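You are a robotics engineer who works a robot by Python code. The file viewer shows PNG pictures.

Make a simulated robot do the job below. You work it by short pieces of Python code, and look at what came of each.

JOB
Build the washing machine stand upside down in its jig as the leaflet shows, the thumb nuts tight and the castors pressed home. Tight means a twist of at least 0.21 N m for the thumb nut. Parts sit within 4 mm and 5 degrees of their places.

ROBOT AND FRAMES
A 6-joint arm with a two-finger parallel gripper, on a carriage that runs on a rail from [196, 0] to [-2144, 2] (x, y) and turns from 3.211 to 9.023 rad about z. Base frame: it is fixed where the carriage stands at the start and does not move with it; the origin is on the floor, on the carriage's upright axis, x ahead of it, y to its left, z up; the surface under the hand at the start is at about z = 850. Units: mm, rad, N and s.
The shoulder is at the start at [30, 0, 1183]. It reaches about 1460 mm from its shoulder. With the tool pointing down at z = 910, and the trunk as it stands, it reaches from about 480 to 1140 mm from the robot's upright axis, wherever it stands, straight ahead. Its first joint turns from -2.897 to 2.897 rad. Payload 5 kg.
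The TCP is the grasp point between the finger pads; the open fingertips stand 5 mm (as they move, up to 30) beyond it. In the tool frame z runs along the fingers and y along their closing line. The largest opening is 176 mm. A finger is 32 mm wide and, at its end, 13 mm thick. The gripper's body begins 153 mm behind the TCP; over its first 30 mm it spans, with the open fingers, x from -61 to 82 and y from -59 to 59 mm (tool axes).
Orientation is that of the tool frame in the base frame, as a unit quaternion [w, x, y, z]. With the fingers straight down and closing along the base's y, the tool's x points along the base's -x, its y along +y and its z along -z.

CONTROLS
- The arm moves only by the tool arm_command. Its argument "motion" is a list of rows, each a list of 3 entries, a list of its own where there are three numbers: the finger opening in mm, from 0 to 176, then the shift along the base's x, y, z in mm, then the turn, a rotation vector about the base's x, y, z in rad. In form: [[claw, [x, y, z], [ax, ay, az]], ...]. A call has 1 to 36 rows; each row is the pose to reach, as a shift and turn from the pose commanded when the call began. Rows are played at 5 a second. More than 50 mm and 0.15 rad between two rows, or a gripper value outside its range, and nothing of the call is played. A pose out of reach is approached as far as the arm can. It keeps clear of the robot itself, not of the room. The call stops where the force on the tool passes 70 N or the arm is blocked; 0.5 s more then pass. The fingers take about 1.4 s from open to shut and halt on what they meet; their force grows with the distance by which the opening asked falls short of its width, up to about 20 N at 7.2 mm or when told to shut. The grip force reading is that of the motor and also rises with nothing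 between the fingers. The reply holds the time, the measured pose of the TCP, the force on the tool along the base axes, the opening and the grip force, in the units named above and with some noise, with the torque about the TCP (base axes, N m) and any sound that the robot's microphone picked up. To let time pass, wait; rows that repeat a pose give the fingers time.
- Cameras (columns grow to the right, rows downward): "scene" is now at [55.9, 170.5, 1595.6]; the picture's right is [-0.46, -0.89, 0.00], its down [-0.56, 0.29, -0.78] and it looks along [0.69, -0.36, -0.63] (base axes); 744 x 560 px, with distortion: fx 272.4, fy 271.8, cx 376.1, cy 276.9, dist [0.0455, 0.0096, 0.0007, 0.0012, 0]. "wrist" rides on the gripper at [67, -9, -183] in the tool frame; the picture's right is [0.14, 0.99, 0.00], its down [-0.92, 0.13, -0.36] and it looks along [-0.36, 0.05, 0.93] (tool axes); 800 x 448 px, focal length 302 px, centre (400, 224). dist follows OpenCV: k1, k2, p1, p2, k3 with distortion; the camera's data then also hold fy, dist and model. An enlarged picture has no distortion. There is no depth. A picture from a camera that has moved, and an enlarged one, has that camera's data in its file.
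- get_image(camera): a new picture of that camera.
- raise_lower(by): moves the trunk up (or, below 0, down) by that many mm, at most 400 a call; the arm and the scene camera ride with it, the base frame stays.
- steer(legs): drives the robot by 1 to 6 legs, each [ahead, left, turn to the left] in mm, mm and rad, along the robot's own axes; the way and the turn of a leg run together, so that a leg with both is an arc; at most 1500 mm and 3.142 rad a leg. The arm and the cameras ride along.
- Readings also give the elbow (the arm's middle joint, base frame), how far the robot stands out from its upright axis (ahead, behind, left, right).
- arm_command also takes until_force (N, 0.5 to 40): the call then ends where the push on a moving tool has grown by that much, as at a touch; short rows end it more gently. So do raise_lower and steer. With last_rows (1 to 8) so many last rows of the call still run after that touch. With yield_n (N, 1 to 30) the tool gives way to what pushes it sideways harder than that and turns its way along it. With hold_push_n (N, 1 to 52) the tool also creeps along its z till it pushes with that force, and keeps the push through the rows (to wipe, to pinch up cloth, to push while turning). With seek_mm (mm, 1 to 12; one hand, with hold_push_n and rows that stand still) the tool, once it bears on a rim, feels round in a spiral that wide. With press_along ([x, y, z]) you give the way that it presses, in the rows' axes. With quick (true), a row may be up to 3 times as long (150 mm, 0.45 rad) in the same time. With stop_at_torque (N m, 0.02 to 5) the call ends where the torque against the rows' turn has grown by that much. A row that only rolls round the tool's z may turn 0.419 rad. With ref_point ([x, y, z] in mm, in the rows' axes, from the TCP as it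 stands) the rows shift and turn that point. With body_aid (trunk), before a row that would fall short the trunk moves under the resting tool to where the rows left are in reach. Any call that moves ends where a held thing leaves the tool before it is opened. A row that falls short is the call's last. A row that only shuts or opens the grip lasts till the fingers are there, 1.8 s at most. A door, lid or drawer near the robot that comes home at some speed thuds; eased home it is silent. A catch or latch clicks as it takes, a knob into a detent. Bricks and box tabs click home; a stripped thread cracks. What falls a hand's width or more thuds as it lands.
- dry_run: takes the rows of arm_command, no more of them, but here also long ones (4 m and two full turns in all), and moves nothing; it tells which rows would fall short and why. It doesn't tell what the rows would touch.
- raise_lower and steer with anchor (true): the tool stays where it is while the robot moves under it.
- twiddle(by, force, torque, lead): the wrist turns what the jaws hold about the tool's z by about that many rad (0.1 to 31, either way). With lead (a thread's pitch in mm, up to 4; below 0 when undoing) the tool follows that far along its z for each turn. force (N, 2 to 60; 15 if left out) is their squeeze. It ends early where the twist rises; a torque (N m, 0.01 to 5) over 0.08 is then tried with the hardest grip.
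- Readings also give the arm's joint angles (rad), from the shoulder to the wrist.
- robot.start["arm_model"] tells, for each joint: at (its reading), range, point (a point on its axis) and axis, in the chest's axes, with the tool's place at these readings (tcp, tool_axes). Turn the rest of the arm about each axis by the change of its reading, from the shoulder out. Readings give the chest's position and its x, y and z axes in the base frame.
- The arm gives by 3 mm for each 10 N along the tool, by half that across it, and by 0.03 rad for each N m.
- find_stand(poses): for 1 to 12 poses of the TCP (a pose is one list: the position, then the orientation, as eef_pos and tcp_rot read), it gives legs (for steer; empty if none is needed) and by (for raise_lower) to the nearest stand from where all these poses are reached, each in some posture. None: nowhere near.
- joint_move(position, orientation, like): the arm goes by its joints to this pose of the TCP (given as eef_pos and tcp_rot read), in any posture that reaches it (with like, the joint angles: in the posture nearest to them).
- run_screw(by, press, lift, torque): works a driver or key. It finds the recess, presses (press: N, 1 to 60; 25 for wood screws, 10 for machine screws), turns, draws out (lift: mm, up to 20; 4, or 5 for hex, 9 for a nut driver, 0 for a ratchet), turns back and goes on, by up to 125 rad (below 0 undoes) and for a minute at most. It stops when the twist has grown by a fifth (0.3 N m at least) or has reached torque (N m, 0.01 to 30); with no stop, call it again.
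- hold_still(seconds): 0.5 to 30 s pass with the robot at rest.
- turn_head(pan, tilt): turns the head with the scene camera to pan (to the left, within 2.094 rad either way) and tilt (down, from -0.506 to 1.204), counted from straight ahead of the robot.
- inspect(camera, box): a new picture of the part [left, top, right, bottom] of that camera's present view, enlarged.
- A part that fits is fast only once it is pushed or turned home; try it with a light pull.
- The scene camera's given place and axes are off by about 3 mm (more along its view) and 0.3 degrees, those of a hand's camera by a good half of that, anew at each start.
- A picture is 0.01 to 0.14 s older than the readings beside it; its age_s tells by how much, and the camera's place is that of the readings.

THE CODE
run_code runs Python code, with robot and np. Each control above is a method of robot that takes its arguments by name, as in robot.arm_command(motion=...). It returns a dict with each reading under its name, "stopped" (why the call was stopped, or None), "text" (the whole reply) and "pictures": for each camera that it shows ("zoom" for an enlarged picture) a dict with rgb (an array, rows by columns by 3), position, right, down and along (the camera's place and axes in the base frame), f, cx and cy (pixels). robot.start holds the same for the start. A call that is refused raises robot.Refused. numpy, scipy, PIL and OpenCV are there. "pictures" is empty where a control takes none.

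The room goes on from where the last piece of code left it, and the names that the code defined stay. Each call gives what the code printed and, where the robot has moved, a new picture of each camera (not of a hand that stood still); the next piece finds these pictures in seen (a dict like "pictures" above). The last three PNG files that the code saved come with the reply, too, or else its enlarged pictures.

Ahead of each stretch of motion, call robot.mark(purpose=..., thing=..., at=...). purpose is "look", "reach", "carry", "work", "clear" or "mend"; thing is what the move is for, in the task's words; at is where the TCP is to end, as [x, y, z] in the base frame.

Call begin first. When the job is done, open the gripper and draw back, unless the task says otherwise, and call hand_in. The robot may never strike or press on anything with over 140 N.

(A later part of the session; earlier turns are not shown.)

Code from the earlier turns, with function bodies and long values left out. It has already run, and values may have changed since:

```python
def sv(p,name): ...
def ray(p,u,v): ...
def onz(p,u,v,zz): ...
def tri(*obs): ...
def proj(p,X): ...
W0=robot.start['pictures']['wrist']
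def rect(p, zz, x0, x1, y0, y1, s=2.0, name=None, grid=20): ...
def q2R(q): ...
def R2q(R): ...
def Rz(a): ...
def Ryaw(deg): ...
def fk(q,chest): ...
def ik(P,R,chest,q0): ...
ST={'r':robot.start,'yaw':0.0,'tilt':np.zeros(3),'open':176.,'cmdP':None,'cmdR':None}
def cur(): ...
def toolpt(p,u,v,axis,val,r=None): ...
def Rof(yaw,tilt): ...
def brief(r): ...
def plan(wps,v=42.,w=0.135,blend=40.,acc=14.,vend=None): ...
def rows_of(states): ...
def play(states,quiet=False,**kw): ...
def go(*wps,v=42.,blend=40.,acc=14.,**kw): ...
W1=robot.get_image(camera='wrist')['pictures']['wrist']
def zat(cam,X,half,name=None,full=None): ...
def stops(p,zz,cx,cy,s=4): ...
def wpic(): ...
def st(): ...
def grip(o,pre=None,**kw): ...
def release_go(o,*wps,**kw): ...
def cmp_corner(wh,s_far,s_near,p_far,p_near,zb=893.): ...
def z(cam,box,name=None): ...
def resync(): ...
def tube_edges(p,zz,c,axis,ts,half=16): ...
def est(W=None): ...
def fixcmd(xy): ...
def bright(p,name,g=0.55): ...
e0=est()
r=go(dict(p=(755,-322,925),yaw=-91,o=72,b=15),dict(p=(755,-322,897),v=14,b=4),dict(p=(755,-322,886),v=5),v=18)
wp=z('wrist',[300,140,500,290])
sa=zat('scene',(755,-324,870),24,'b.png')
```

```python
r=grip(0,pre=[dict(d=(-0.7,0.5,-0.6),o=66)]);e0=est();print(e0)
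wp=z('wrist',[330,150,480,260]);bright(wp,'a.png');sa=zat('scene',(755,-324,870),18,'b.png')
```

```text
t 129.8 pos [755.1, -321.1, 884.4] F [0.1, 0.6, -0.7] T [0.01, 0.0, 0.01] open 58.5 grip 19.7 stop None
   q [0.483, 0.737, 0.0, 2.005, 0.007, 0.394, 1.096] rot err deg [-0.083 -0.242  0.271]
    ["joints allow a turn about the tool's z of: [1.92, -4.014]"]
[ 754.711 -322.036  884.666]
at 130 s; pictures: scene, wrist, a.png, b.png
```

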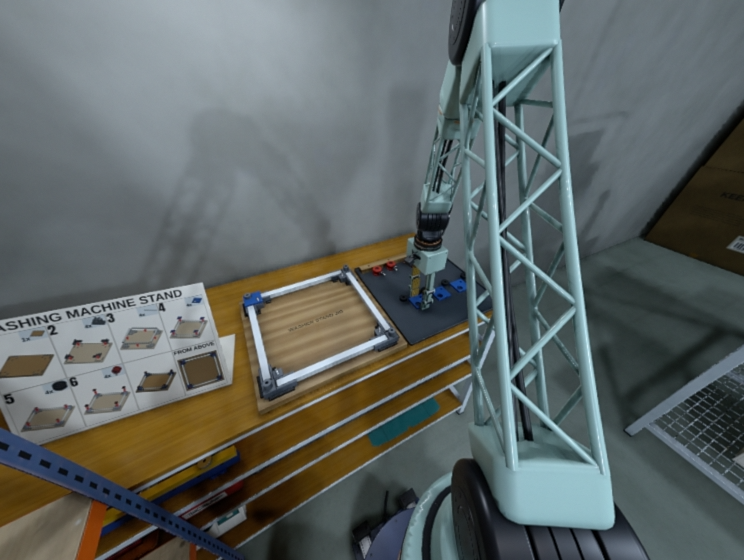

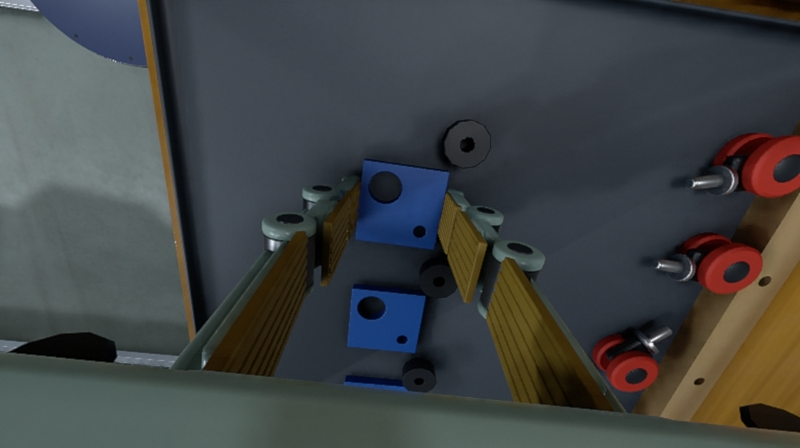

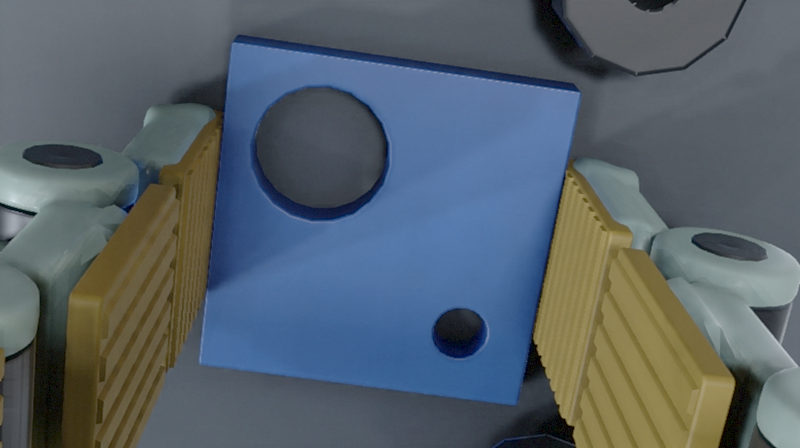

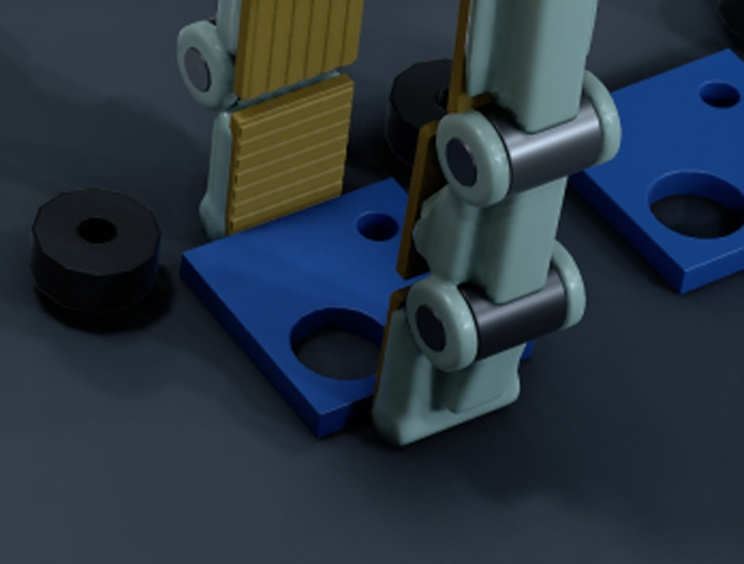

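```python
robot.mark(purpose='carry',thing='plate 2',at=[651,-118.5,931])
r=go(dict(d=(0,0,12),b=3,v=4),dict(d=(0,0,72),b=25,v=20),dict(p=(652.5,-118.5,970),yaw=0.4,b=14),dict(p=(652.5,-118.5,954),v=10),acc=8)
wp=z('wrist',[330,150,480,260]);bright(wp,'a.png');sa=zat('scene',(651,-118,920),20,'b.png');e=est();print(e)
```

```text
t 134.5 pos [652.4, -119.8, 953.7] F [0.1, -0.4, -0.7] T [-0.01, 0.0, -0.01] open 58.5 grip 19.7 stop None
   q [0.229, 0.513, 0.0, 2.356, -0.002, 0.274, -0.237] rot err deg [0.115 0.    0.288]
    ["joints allow a turn about the tool's z of: [3.142, -2.793]"]
[ 652.742 -119.165  953.51 ]
at 134 s; pictures: scene, wrist, a.png, b.png
```

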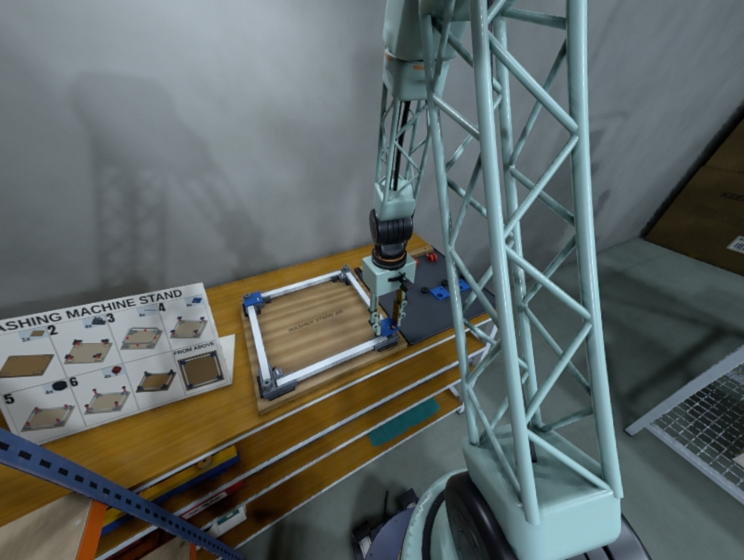

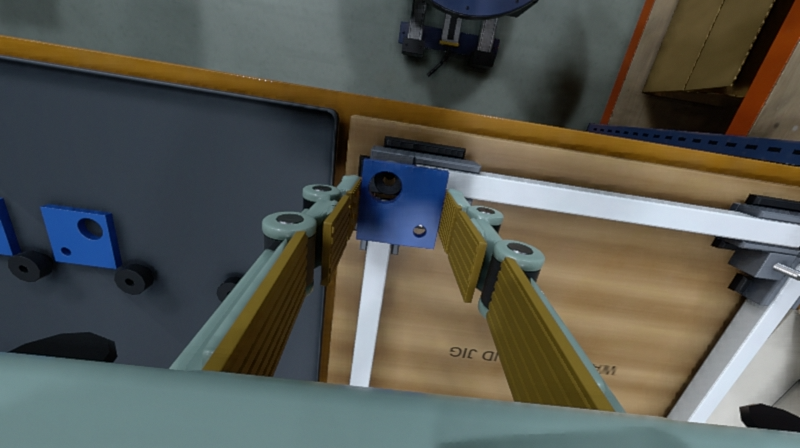

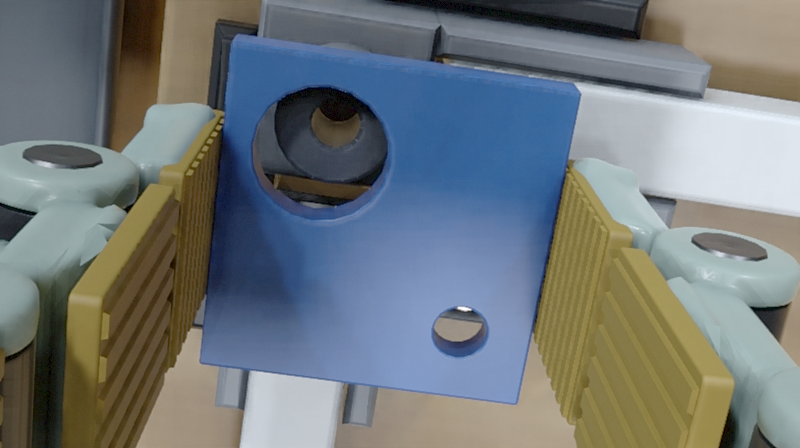

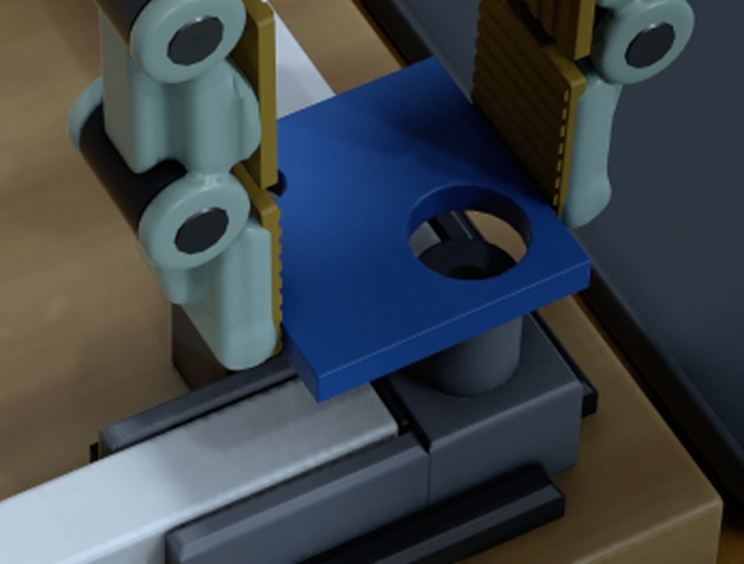

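```python
zp=e[2]-22.5;dz=11.9
print('holes',onz(wp,321,153,zp),onz(wp,460,332,zp),'boss',onz(wp,336,124,zp-dz),'stud',onz(wp,466,295,zp-dz))
print('scene hole',onz(sa,468,232,zp),'boss',onz(sa,468,281,zp-dz),'edge',onz(sa,318,374,zp),onz(sa,589,262,zp),'block edge',onz(sa,431,448,zp-dz-20),onz(sa,580,385,zp-dz-20))
print('wrist edge',onz(wp,232,42,zp),onz(wp,579,92,zp),'wall',onz(wp,262,22,zp-dz-20),onz(wp,708,72,zp-dz-20))
```

```text
holes [ 639.634 -130.676  931.01 ] [ 668.763 -101.402  931.01 ] boss [ 637.04  -128.838  919.11 ] stud [ 665.908 -100.012  919.11 ]
scene hole [ 644.842 -133.924  931.01 ] boss [ 642.951 -133.334  919.11 ] edge [628.235 -92.546 931.01 ] [ 628.01  -150.523  931.01 ] block edge [ 625.178 -115.838  899.11 ] [ 625.01  -148.671  899.11 ]
wrist edge [ 623.172 -147.75   931.01 ] [622.721 -89.206 931.01 ] wall [ 624.307 -145.472  899.11 ] [620.856 -59.256 899.11 ]
at 134 s; pictures: none, as the robot has not moved
```

```python
r=go(dict(p=(649.7,-117.1,953),yaw=0.15,b=1,v=2),dict(p=(649.7,-117.1,925)),v=4,until_force=4)
wp=z('wrist',[330,150,480,260]);bright(wp,'a.png');sa=zat('scene',(651,-118,910),20,'b.png');e=est();print(e)
```

```text
t 136.8 pos [649.7, -119.0, 931.2] F [0.0, -0.1, 1.0] T [0.04, 0.05, 0.01] open 58.5 grip 19.9 stop stopped in row 9: the force on the tool changed by as much as was asked; the commanded pose now lies on the row's line, as far along as the tool got
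   q [0.229, 0.552, 0.0, 2.37, 0.002, 0.222, -0.239] rot err deg [0.114 0.115 0.538]
    ["joints allow a turn about the tool's z of: [3.316, -2.793]", "stopped in row 9: the force on the tool changed by as much as was asked; the commanded pose now lies on the row's line, as far along as the tool got"]
[ 649.259 -119.116  930.893]
at 137 s; pictures: scene, wrist, a.png, b.png
```

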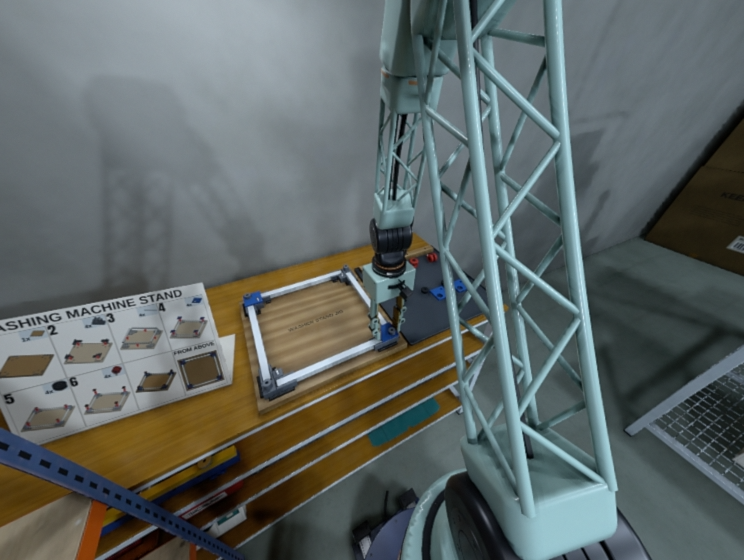

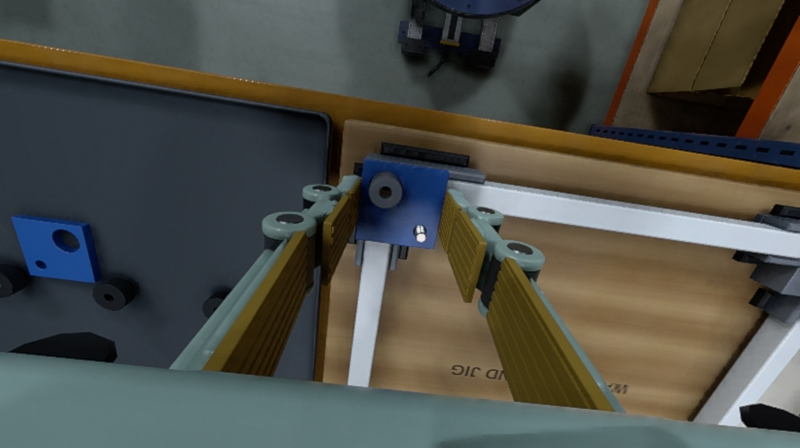

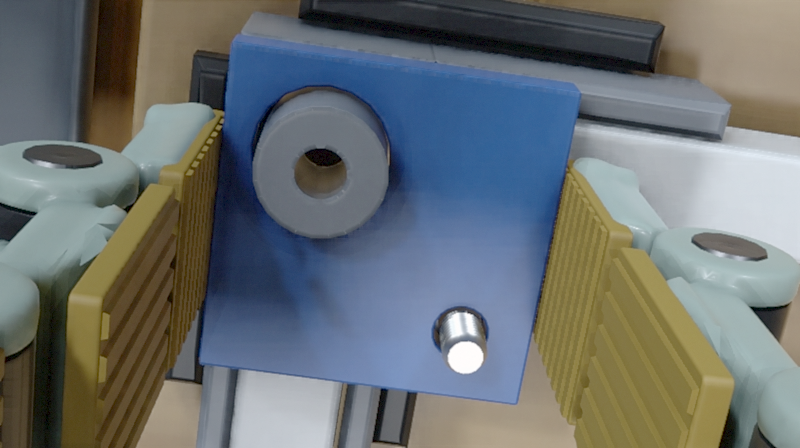

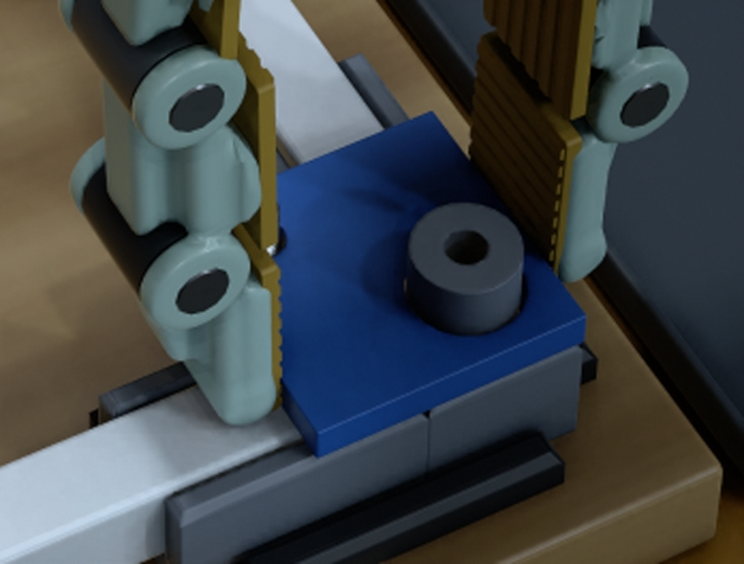

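```python
print('rack post foot',onz(W0,484,137,0),onz(W1,497,106,0))
print('NR boss/stud',onz(wp,321,172,920.5),onz(wp,464,357,920.5))
fixcmd((649.7,-117.1))
robot.mark(purpose='reach',thing='plate 3',at=[755,-422.5,885])
r=release_go(72,dict(d=(0,0,36),b=15,v=25),dict(p=(755,-422.5,955),yaw=-90,b=30),dict(p=(755,-422.5,900),v=20,b=5),dict(p=(755,-422.5,886.5),v=6))
wp=z('wrist',[300,140,500,290]);e=est();print(e)
rect(wp,863,700,820,-490,-360,6,'a.png',grid=10);
```

```text
rack post foot [569.893 570.366   0.   ] [541.72  597.527   0.   ]
NR boss/stud [ 635.606 -130.956  920.5  ] [ 664.33  -102.335  920.5  ]
t 141.3 pos [754.9, -422.8, 886.5] F [-0.1, -0.7, -0.4] T [-0.03, -0.02, 0.0] open 71.4 grip 0.1 stop None
   q [0.604, 0.778, 0.0, 1.878, 0.005, 0.483, 0.962] rot err deg [ 0.    -0.324  0.081]
    ["joints allow a turn about the tool's z of: [1.92, -3.84]"]
[ 755.065 -423.343  886.277]
at 141 s; pictures: scene, wrist, a.png
```

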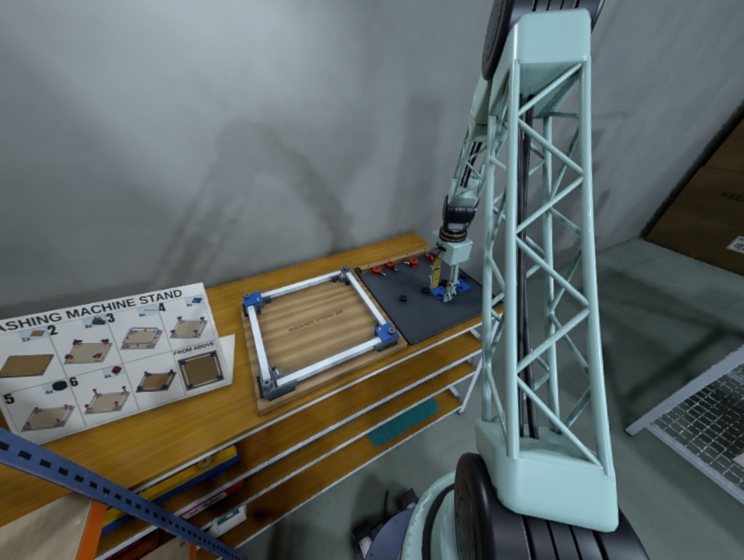

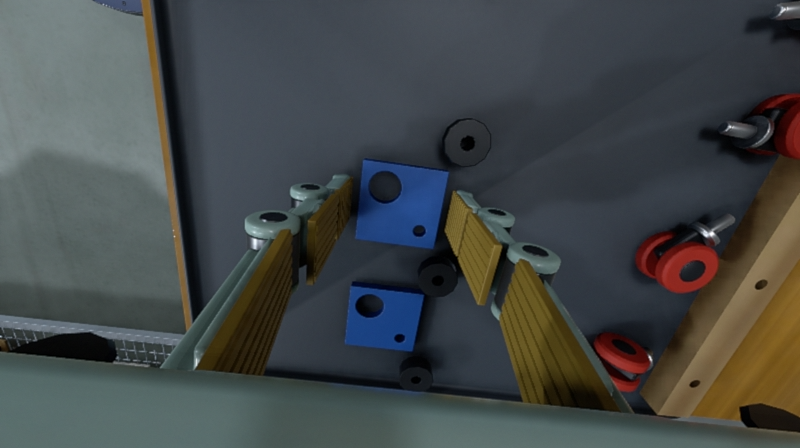

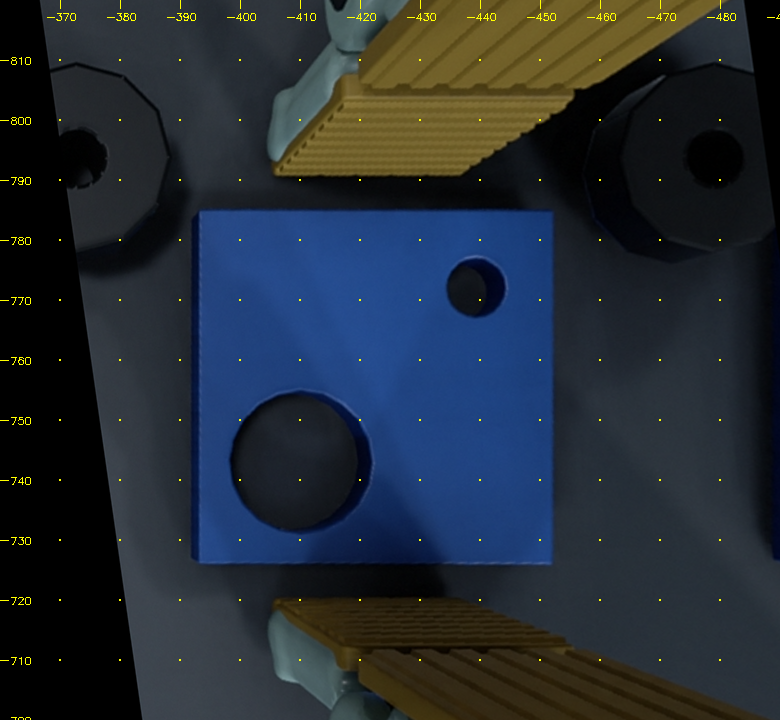

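```python
r=grip(0,pre=[dict(d=(0.2,0.2,-1.3),o=66)]);e0=est();print(e0)
if 56<r['opening']<61:
    robot.mark(purpose='carry',thing='plate 3',at=[651,236,931])
    r=go(dict(d=(0,0,12),b=3,v=4),dict(d=(0,0,76),b=25,v=20),dict(p=(651,235.6,974),yaw=-89.8,b=16),dict(p=(651,235.6,955),v=10),acc=8)
    wp=z('wrist',[330,150,480,260]);bright(wp,'a.png');sa=zat('scene',(651,236,920),24,'b.png');e=est();print(e)
```

```text
t 142.3 pos [755.1, -423.2, 884.6] F [-0.4, -0.3, 0.7] T [-0.03, 0.0, -0.01] open 58.6 grip 19.7 stop None
   q [0.604, 0.78, 0.0, 1.876, 0.003, 0.483, 0.963] rot err deg [-0.081 -0.081  0.162]
    ["joints allow a turn about the tool's z of: [1.92, -3.84]"]
[ 755.324 -423.716  884.454]
t 148.0 pos [652.0, 233.6, 955.8] F [0.3, -0.4, -0.8] T [0.03, 0.02, 0.0] open 58.6 grip 19.9 stop None
   q [-0.426, 0.534, 0.0, 2.281, 0.002, 0.323, 1.995] rot err deg [ 0.081 -0.081 -0.038]
    ["joints allow a turn about the tool's z of: [1.047, -4.887]"]
[651.224 233.642 955.659]
at 148 s; pictures: scene, wrist, a.png, b.png
```

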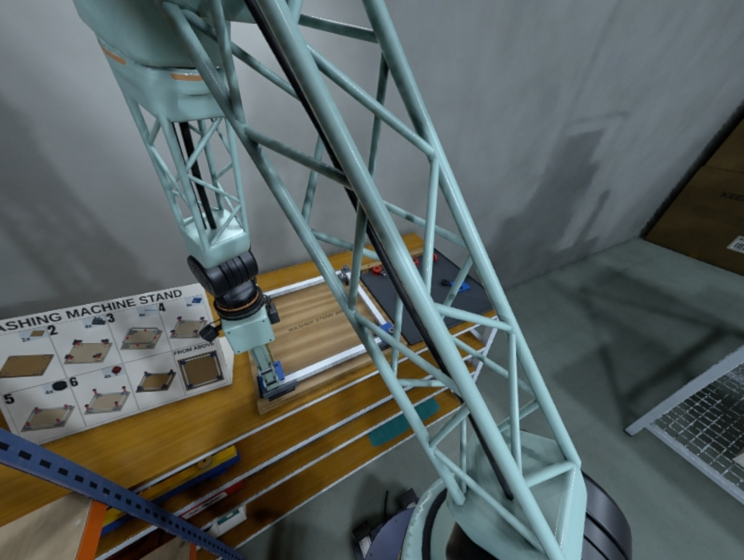

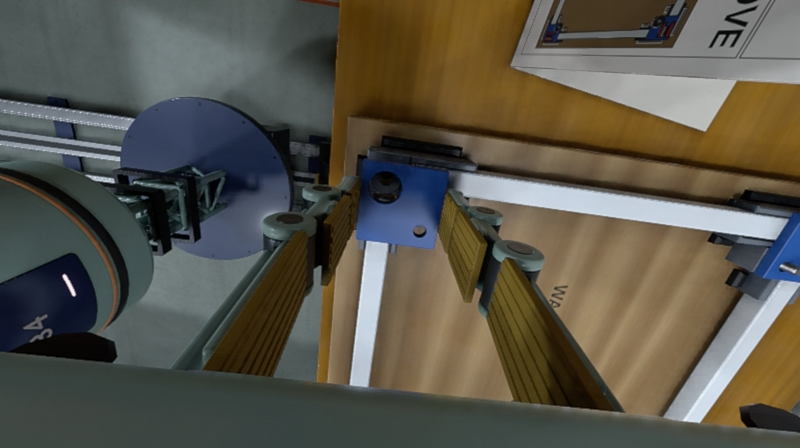

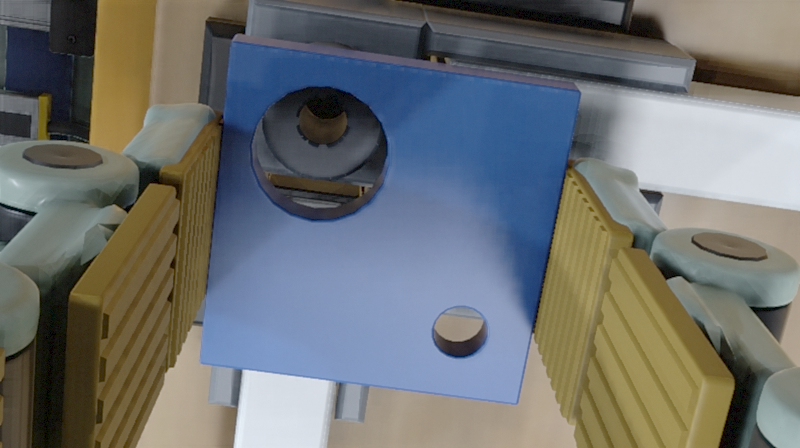

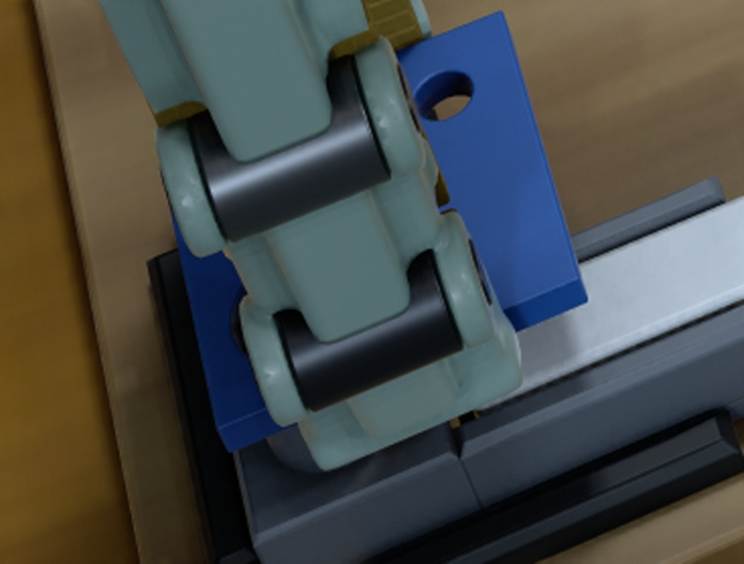

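```python
zp=e[2]-22.5;dz=e[2]-930.6-12
h=onz(wp,319.5,153,zp);b=onz(wp,323,121,zp-dz)
print('holes',h,onz(wp,459.5,332,zp),'boss',b,'shift',b-h)
print('wrist edge',onz(wp,232,41,zp),onz(wp,579,91,zp),'wall',onz(wp,247,21,zp-dz-20),onz(wp,694,64,zp-dz-20),'tube',onz(wp,242,371,zp-dz-21),onz(wp,235,447,zp-dz-21),onz(wp,600,183,zp-dz-21),onz(wp,799,205,zp-dz-21))
print('scene plate corners',onz(sa,220,428,zp),onz(sa,582,281,zp),onz(sa,502,12,zp),'block',onz(sa,252,537,zp-dz-20),onz(sa,460,455,zp-dz-20))
d=(b-h)[:2]
if np.linalg.norm(d)<3.5:
    xy=ST['cmdP'][:2]+d
    r=go(dict(p=(*xy,953.5),yaw=-89.8,b=1,v=2),dict(p=(*xy,925)),v=4,until_force=4)
    wp=z('wrist',[330,150,480,260]);bright(wp,'a.png');sa=zat('scene',(651,236,910),24,'b.png');e=est();print(e)
```

```text
holes [638.451 247.259 933.159] [667.629 217.888 933.159] boss [638.183 249.837 920.1  ] shift [ -0.267   2.578 -13.059]
wrist edge [621.76  264.078 933.159] [680.318 263.991 933.159] wall [621.13  262.411 900.1  ] [707.651 266.429 900.1  ] tube [627.534 188.788 899.1  ] [627.859 170.412 899.1  ] [694.734 240.251 899.1  ] [735.657 241.403 899.1  ]
scene plate corners [625.46  261.429 933.159] [624.653 202.65  933.159] [683.909 203.191 933.159] block [625.785 264.551 900.1  ] [624.494 230.326 900.1  ]
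t 149.3 pos [652.0, 237.3, 950.9] F [-0.5, -0.2, 0.5] T [0.02, 0.04, 0.01] open 58.6 grip 19.2 stop stopped in row 4: the force on the tool changed by as much as was asked; the commanded pose now lies on the row's line, as far along as the tool got
   q [-0.431, 0.543, 0.0, 2.279, 0.0, 0.318, 2.002] rot err deg [-0.081 -0.081 -0.038]
    ["joints allow a turn about the tool's z of: [1.047, -4.887]", "stopped in row 4: the force on the tool changed by as much as was asked; the commanded pose now lies on the row's line, as far along as the tool got"]
[651.374 236.884 951.054]
at 149 s; pictures: scene, wrist, a.png, b.png
```

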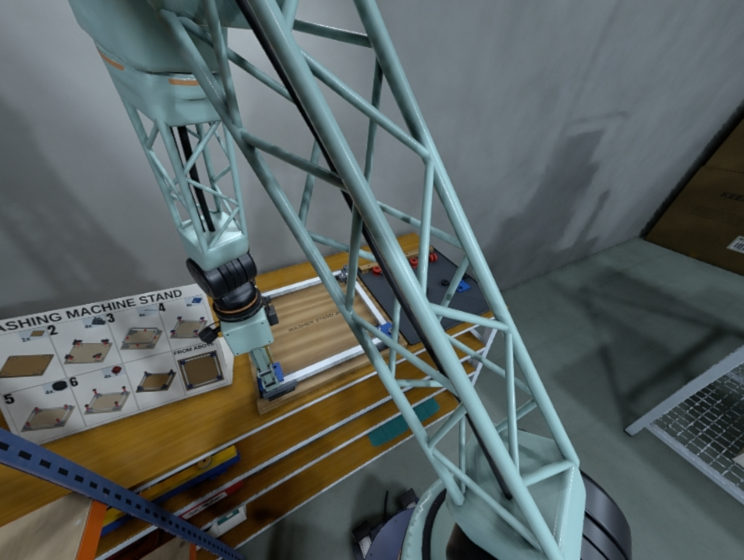

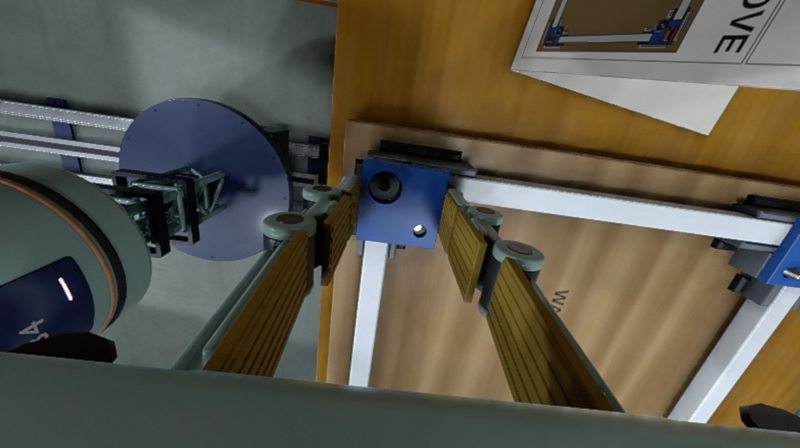

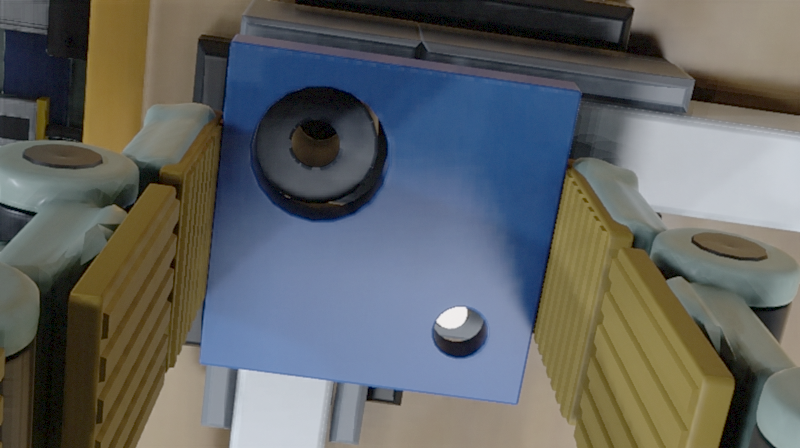

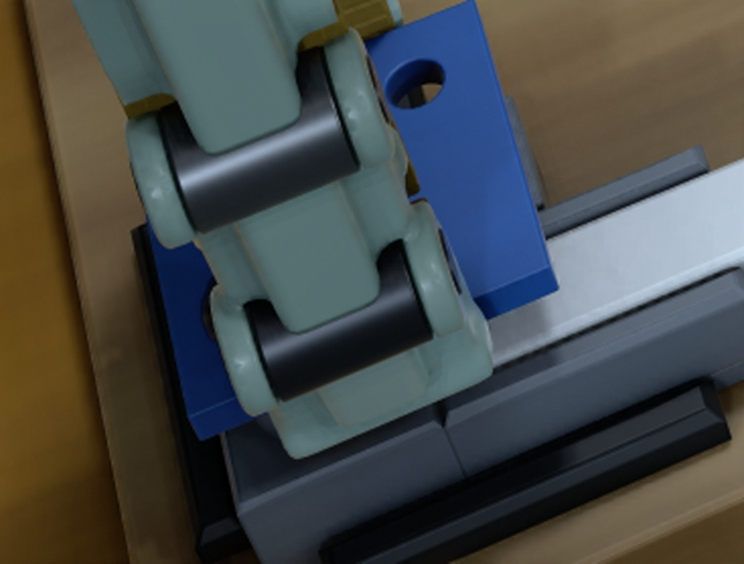

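```python
zp=e[2]-22.5;dz=8
h=onz(wp,319.5,153,zp);b=onz(wp,315.5,143,zp-dz);h2=onz(wp,459.5,332,zp);s=onz(wp,452,315,zp-dz)
print(b-h,s-h2)
```

```text
[-1.024 -0.382 -8.   ] [-0.917 -0.027 -8.   ]
at 149 s; pictures: none, as the robot has not moved
```

```python
fixcmd(xy);xy=xy+np.array([-1.2,-0.3])
r=go(dict(p=(*xy,ST['cmdP'][2]+0.8),b=0.3,v=1.2),dict(p=(*xy,947),v=2,b=1),dict(p=(*xy,925)),v=4,until_force=4)
wp=z('wrist',[330,150,480,260]);bright(wp,'a.png');sa=zat('scene',(651,236,910),24,'b.png');e=est();print(e)
```

```text
t 151.6 pos [649.9, 237.7, 930.6] F [-0.2, -0.4, 0.3] T [0.0, 0.0, 0.03] open 58.6 grip 19.3 stop stopped in row 9: the force on the tool changed by as much as was asked; the commanded pose now lies on the row's line, as far along as the tool got
   q [-0.433, 0.576, 0.0, 2.288, -0.002, 0.278, 2.005] rot err deg [-0.081 -0.081 -0.038]
    ["joints allow a turn about the tool's z of: [1.047, -5.061]", "stopped in row 9: the force on the tool changed by as much as was asked; the commanded pose now lies on the row's line, as far along as the tool got"]
[649.874 237.034 930.704]
at 152 s; pictures: scene, wrist, a.png, b.png
```

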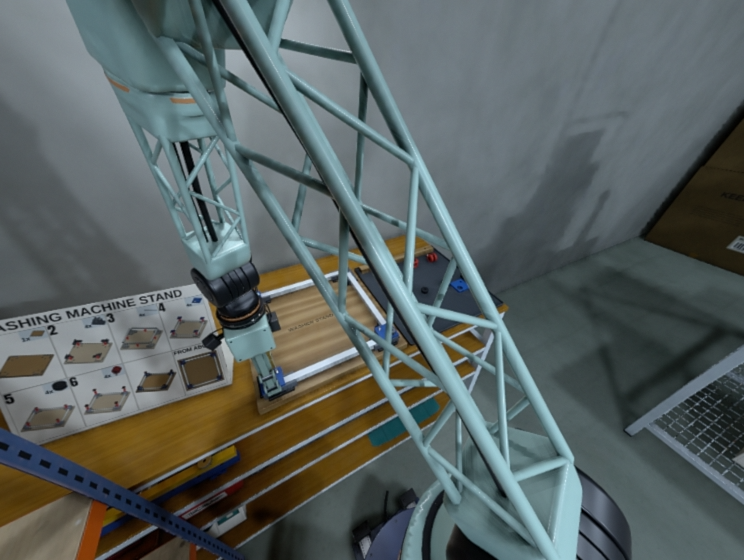

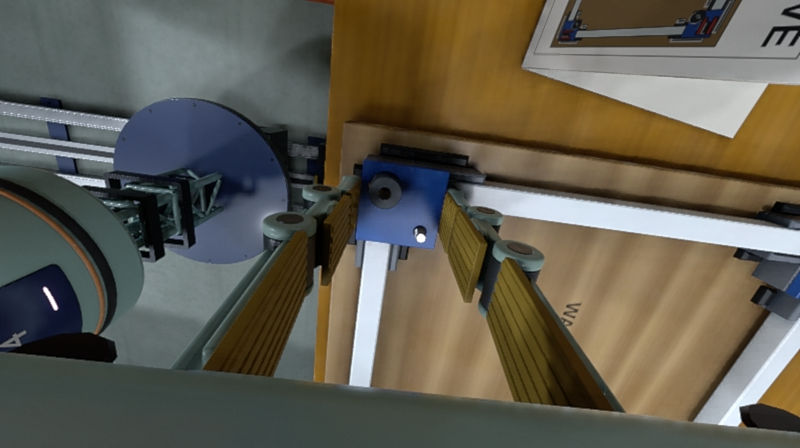

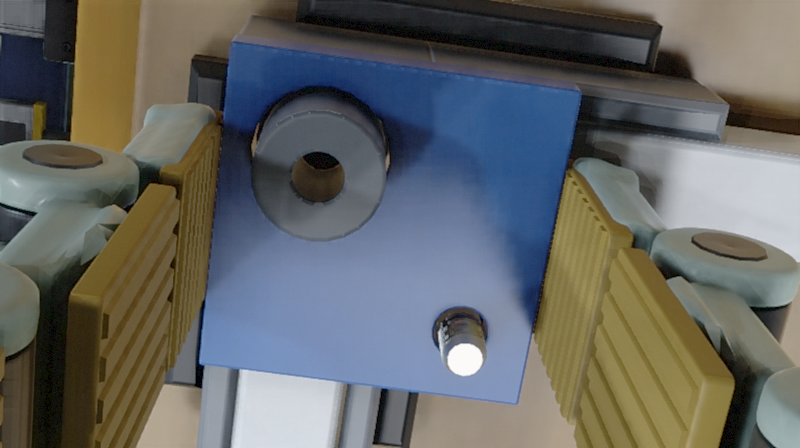

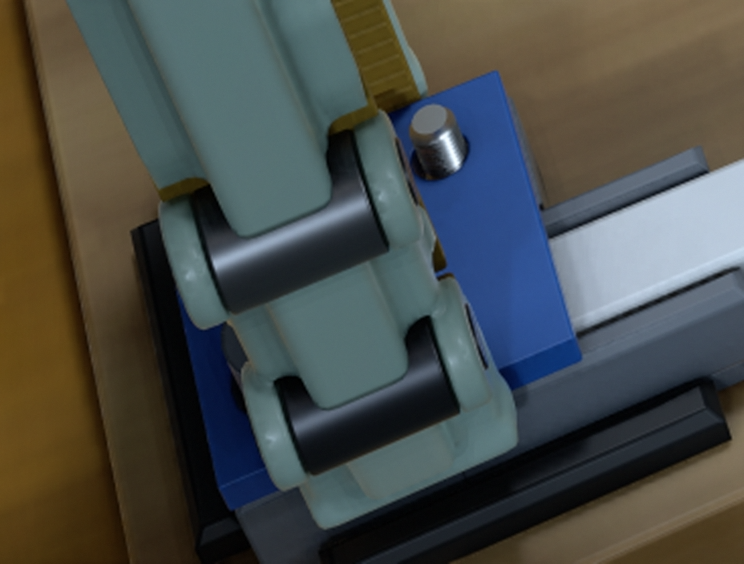

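```python
print('NL boss/stud',onz(wp,317.5,177,920.5),onz(wp,464,359,920.5))
fixcmd(xy)
robot.mark(purpose='reach',thing='plate 4',at=[755,-522.5,885])
r=release_go(72,dict(d=(0,0,38),b=15,v=25),dict(p=(755.3,-522.5,965),yaw=-90,b=30),dict(p=(755.3,-522.5,900),v=20,b=5),dict(p=(755.3,-522.5,886.5),v=6))
wp=z('wrist',[300,140,500,290]);e=est();print(e)
rect(wp,863,700,820,-590,-460,6,'a.png',grid=10);
```

```text
NL boss/stud [638.235 249.465 920.5  ] [667.104 220.985 920.5  ]
t 157.9 pos [754.9, -521.5, 886.7] F [-0.1, 0.8, -0.4] T [-0.03, 0.01, 0.01] open 71.7 grip 0.1 stop None
   q [0.703, 0.834, 0.0, 1.723, 0.002, 0.585, 0.859] rot err deg [ 0.081 -0.081  0.486]
    ["joints allow a turn about the tool's z of: [2.094, -3.84]"]
[ 754.913 -521.831  885.809]
at 158 s; pictures: scene, wrist, a.png
```

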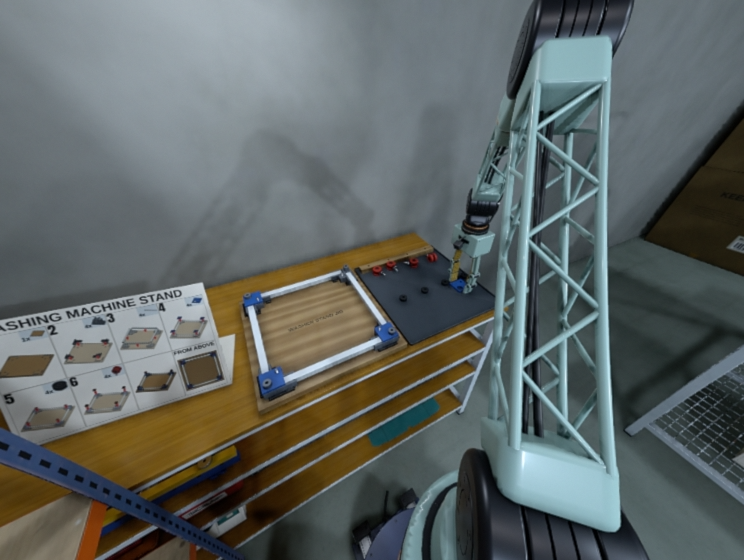

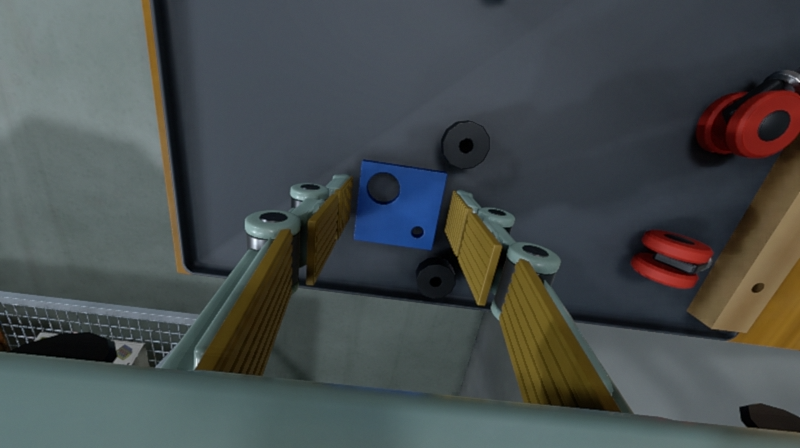

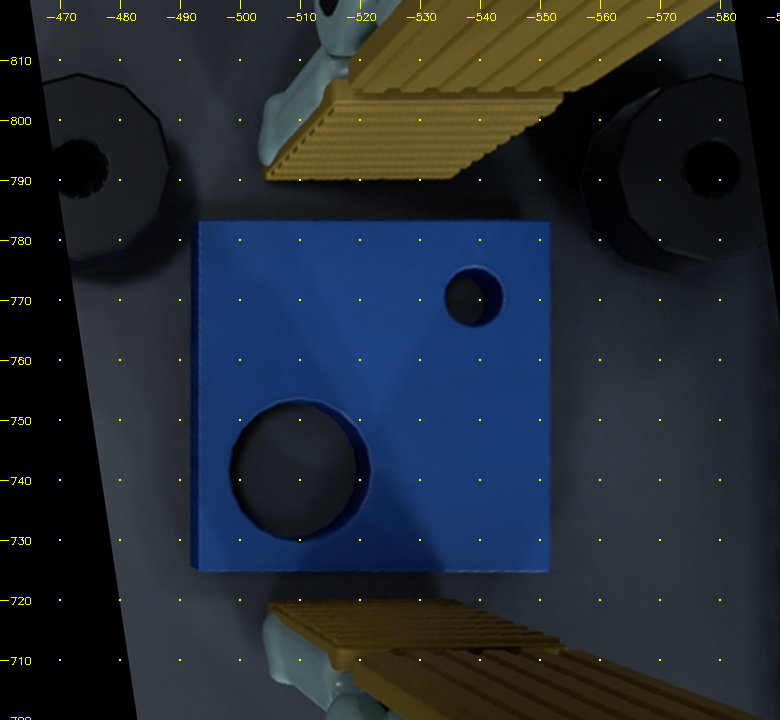

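```python
W9=seen['wrist'];wK4d=z('wrist',[610,210,770,305],'k1.png');wN3=z('wrist',[420,105,520,185]);wN4=z('wrist',[395,245,485,310])
r=grip(0,pre=[dict(d=(-0.8,-0.3,-1.0),yaw=-90.3,o=66)]);e0=est();print(e0)
if 56<r['opening']<61:
    robot.mark(purpose='carry',thing='plate 4',at=[1005,-119,931])
    r=go(dict(d=(0,0,12),b=3,v=4),dict(d=(0,0,74),b=25,v=20),dict(p=(1005.3,-118.7,972),yaw=90,b=16),dict(p=(1005.3,-118.7,954),v=10),acc=8)
    wp=z('wrist',[330,150,480,260]);bright(wp,'a.png');sa=zat('scene',(1005,-119,920),18,'b.png');e=est();print(e)
```

```text
t 159.1 pos [755.5, -522.6, 885.3] F [0.5, 0.3, -0.6] T [-0.03, 0.0, -0.04] open 58.8 grip 19.7 stop None
   q [0.705, 0.834, 0.0, 1.724, 0.002, 0.581, 0.867] rot err deg [0.    0.    0.138]
    ["joints allow a turn about the tool's z of: [2.094, -3.84]"]
[ 755.555 -522.663  885.6  ]
t 166.1 pos [1006.2, -119.2, 954.4] F [-0.2, 0.0, -1.3] T [-0.01, -0.03, 0.01] open 58.8 grip 19.3 stop None
   q [0.141, 0.829, 0.0, 1.527, 0.007, 0.778, -1.717] rot err deg [ 0.081 -0.405  0.162]
    ["joints allow a turn about the tool's z of: [4.712, -1.222]"]
[1006.052 -119.583  953.968]
at 166 s; pictures: scene, wrist, k1.png, a.png, b.png
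```

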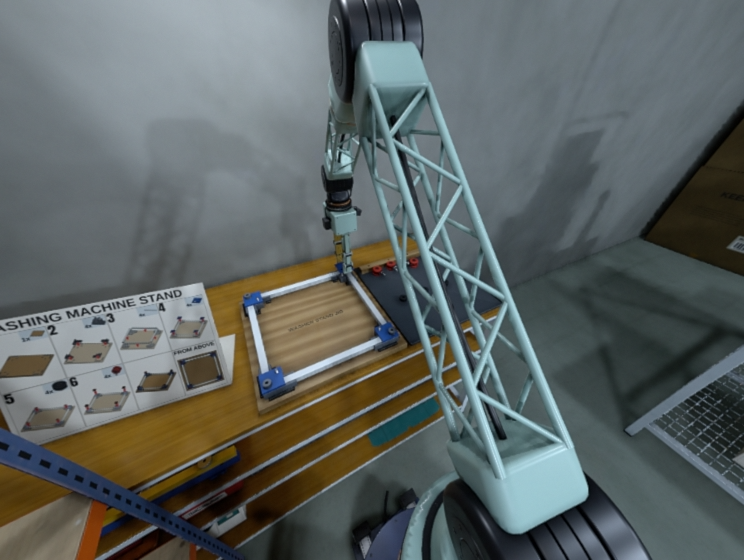

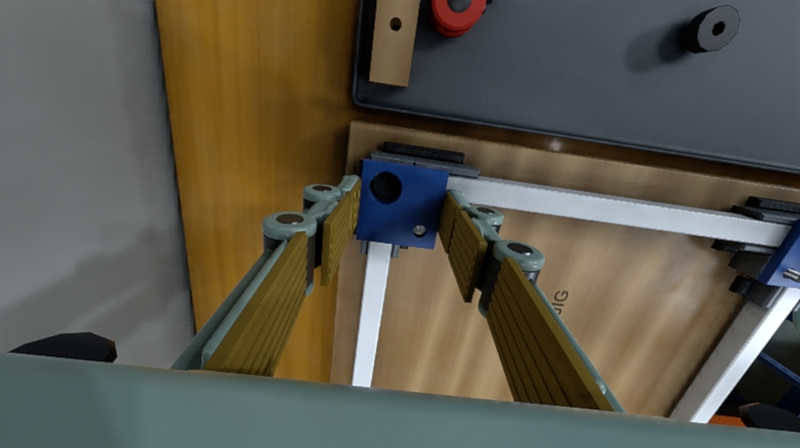

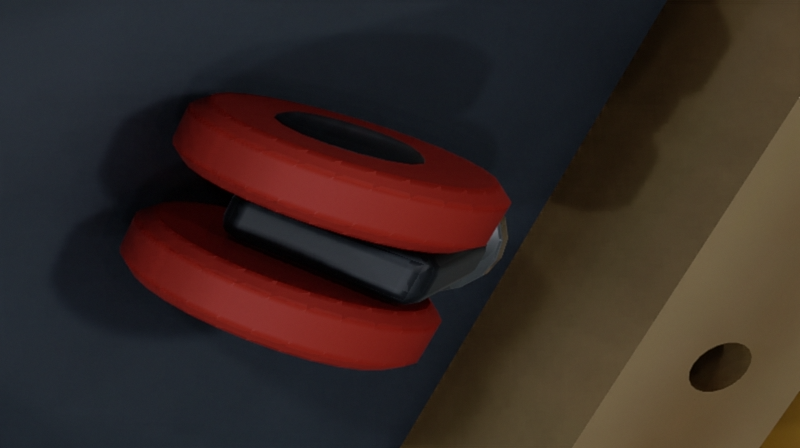

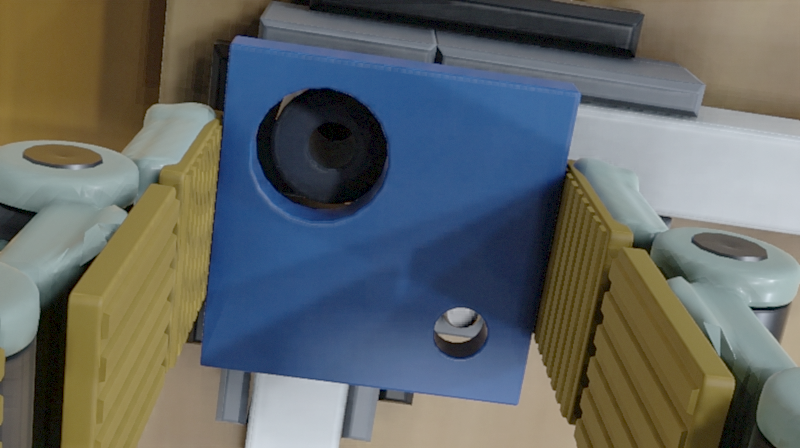

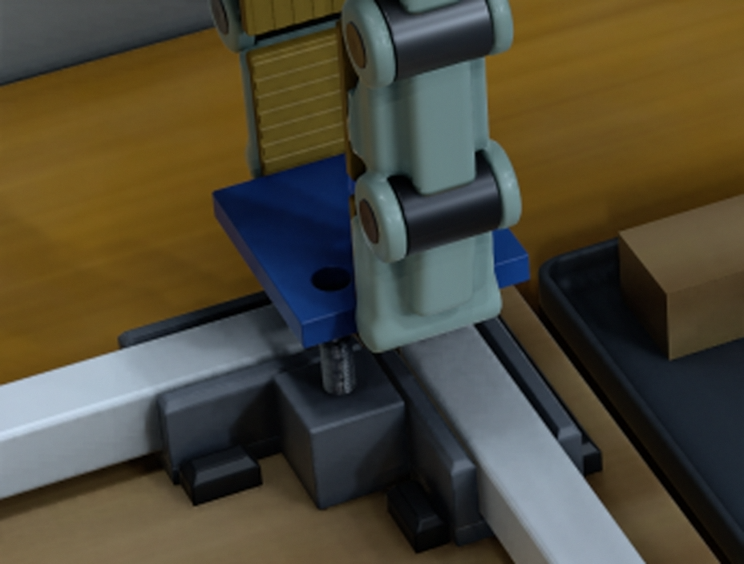

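```python
zp=e[2]-22.5;dz=e[2]-930.8-12
h=onz(wp,320,155,zp);b=onz(wp,331,146,zp-dz);h2=onz(wp,460,333,zp);s=onz(wp,461,311,zp-dz)
print(b-h,s-h2)
print('scene',onz(sa,339,385,zp-dz-20)-onz(sa,330,278,zp))
d=((b-h)+(s-h2))[:2]/2
if np.linalg.norm(d)<3.5:
    xy=ST['cmdP'][:2]+d
    r=go(dict(p=(*xy,953.3),b=0.6,v=1.5),dict(p=(*xy,948),b=1,v=2.5),dict(p=(*xy,925)),v=4,until_force=4)
    wp=z('wrist',[330,150,480,260]);bright(wp,'a.png');sa=zat('scene',(1005,-119,910),18,'b.png');e=est();print(e)
```

```text
[ -1.546   1.034 -11.168] [ -0.822   0.069 -11.168]
scene [ -2.078   1.149 -31.168]
t 168.5 pos [1004.8, -120.0, 930.3] F [0.1, 0.1, 0.8] T [0.0, 0.02, -0.01] open 58.8 grip 19.9 stop stopped in row 9: the force on the tool changed by as much as was asked; the commanded pose now lies on the row's line, as far along as the tool got
   q [0.14, 0.853, 0.0, 1.534, 0.003, 0.752, -1.714] rot err deg [ 0.081 -0.243  0.162]
    ["joints allow a turn about the tool's z of: [4.712, -1.222]", "stopped in row 9: the force on the tool changed by as much as was asked; the commanded pose now lies on the row's line, as far along as the tool got"]
[1005.793 -119.833  930.729]
at 168 s; pictures: scene, wrist, a.png, b.png
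```

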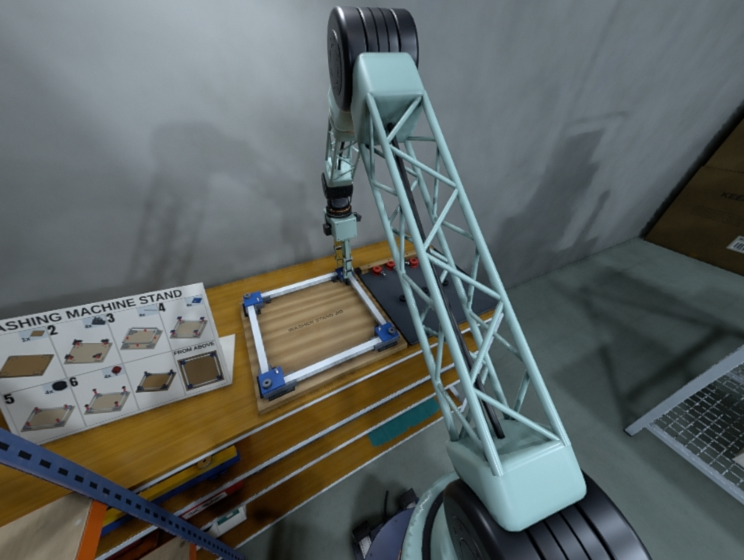

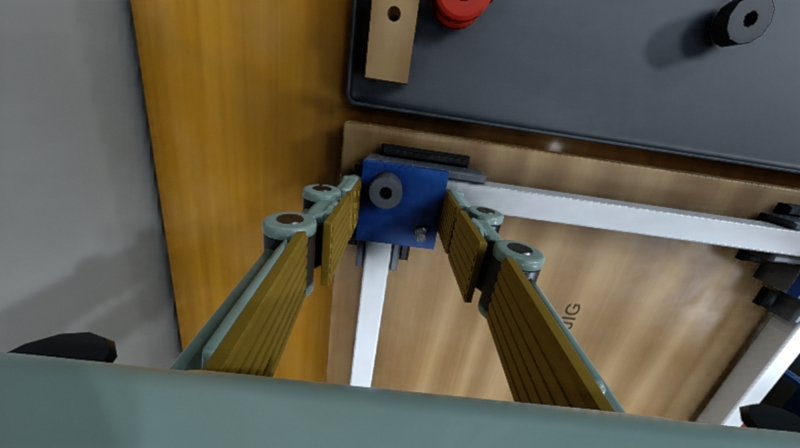

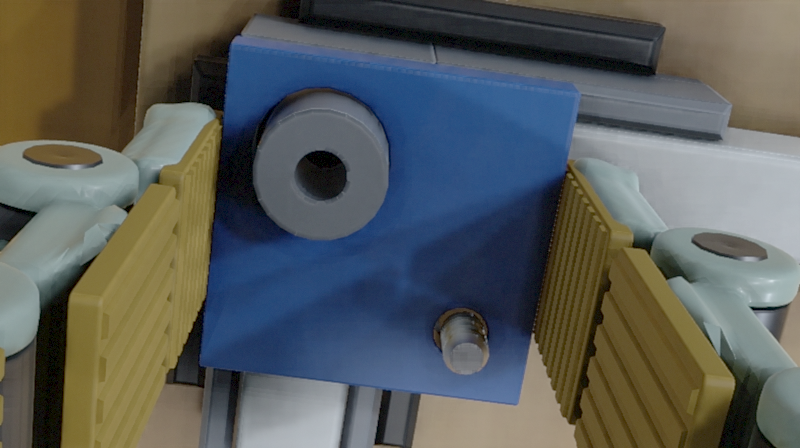

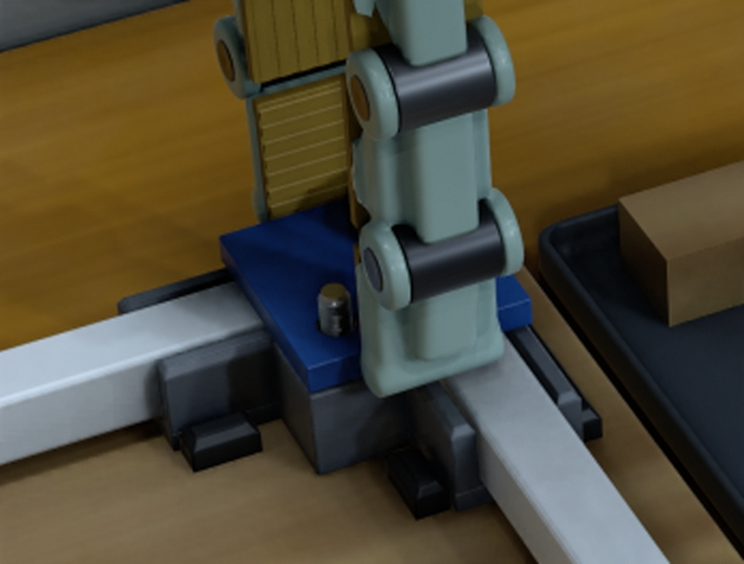

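```python
print('FR boss/stud',onz(wp,321,175,920.5),onz(wp,466,358,920.5))
fixcmd(xy)
robot.mark(purpose='reach',thing='thumb nut 1',at=[790.5,-274,892])
r=release_go(70,dict(d=(0,0,36),b=15,v=25),dict(p=(790.5,-274,950),yaw=0,o=42,b=25),dict(p=(790.5,-274,893),v=14))
wp=z('wrist',[330,150,480,260]);bright(wp,'a.png');sa=zat('scene',(790,-300,870),22);bright(sa,'b.png');e=est();print(e)
```

```text
FR boss/stud [1017.447 -132.33   920.5  ] [ 988.707 -103.567  920.5  ]
t 173.0 pos [792.0, -275.0, 893.2] F [-1.0, 0.6, -0.5] T [0.06, 0.0, -0.01] open 41.8 grip 0.0 stop None
   q [0.403, 0.738, 0.0, 1.967, 0.01, 0.442, -0.417] rot err deg [0.344 0.115 0.229]
    ["joints allow a turn about the tool's z of: [3.316, -2.618]"]
[ 791.398 -276.117  892.862]
at 173 s; pictures: scene, wrist, a.png, b.png
```

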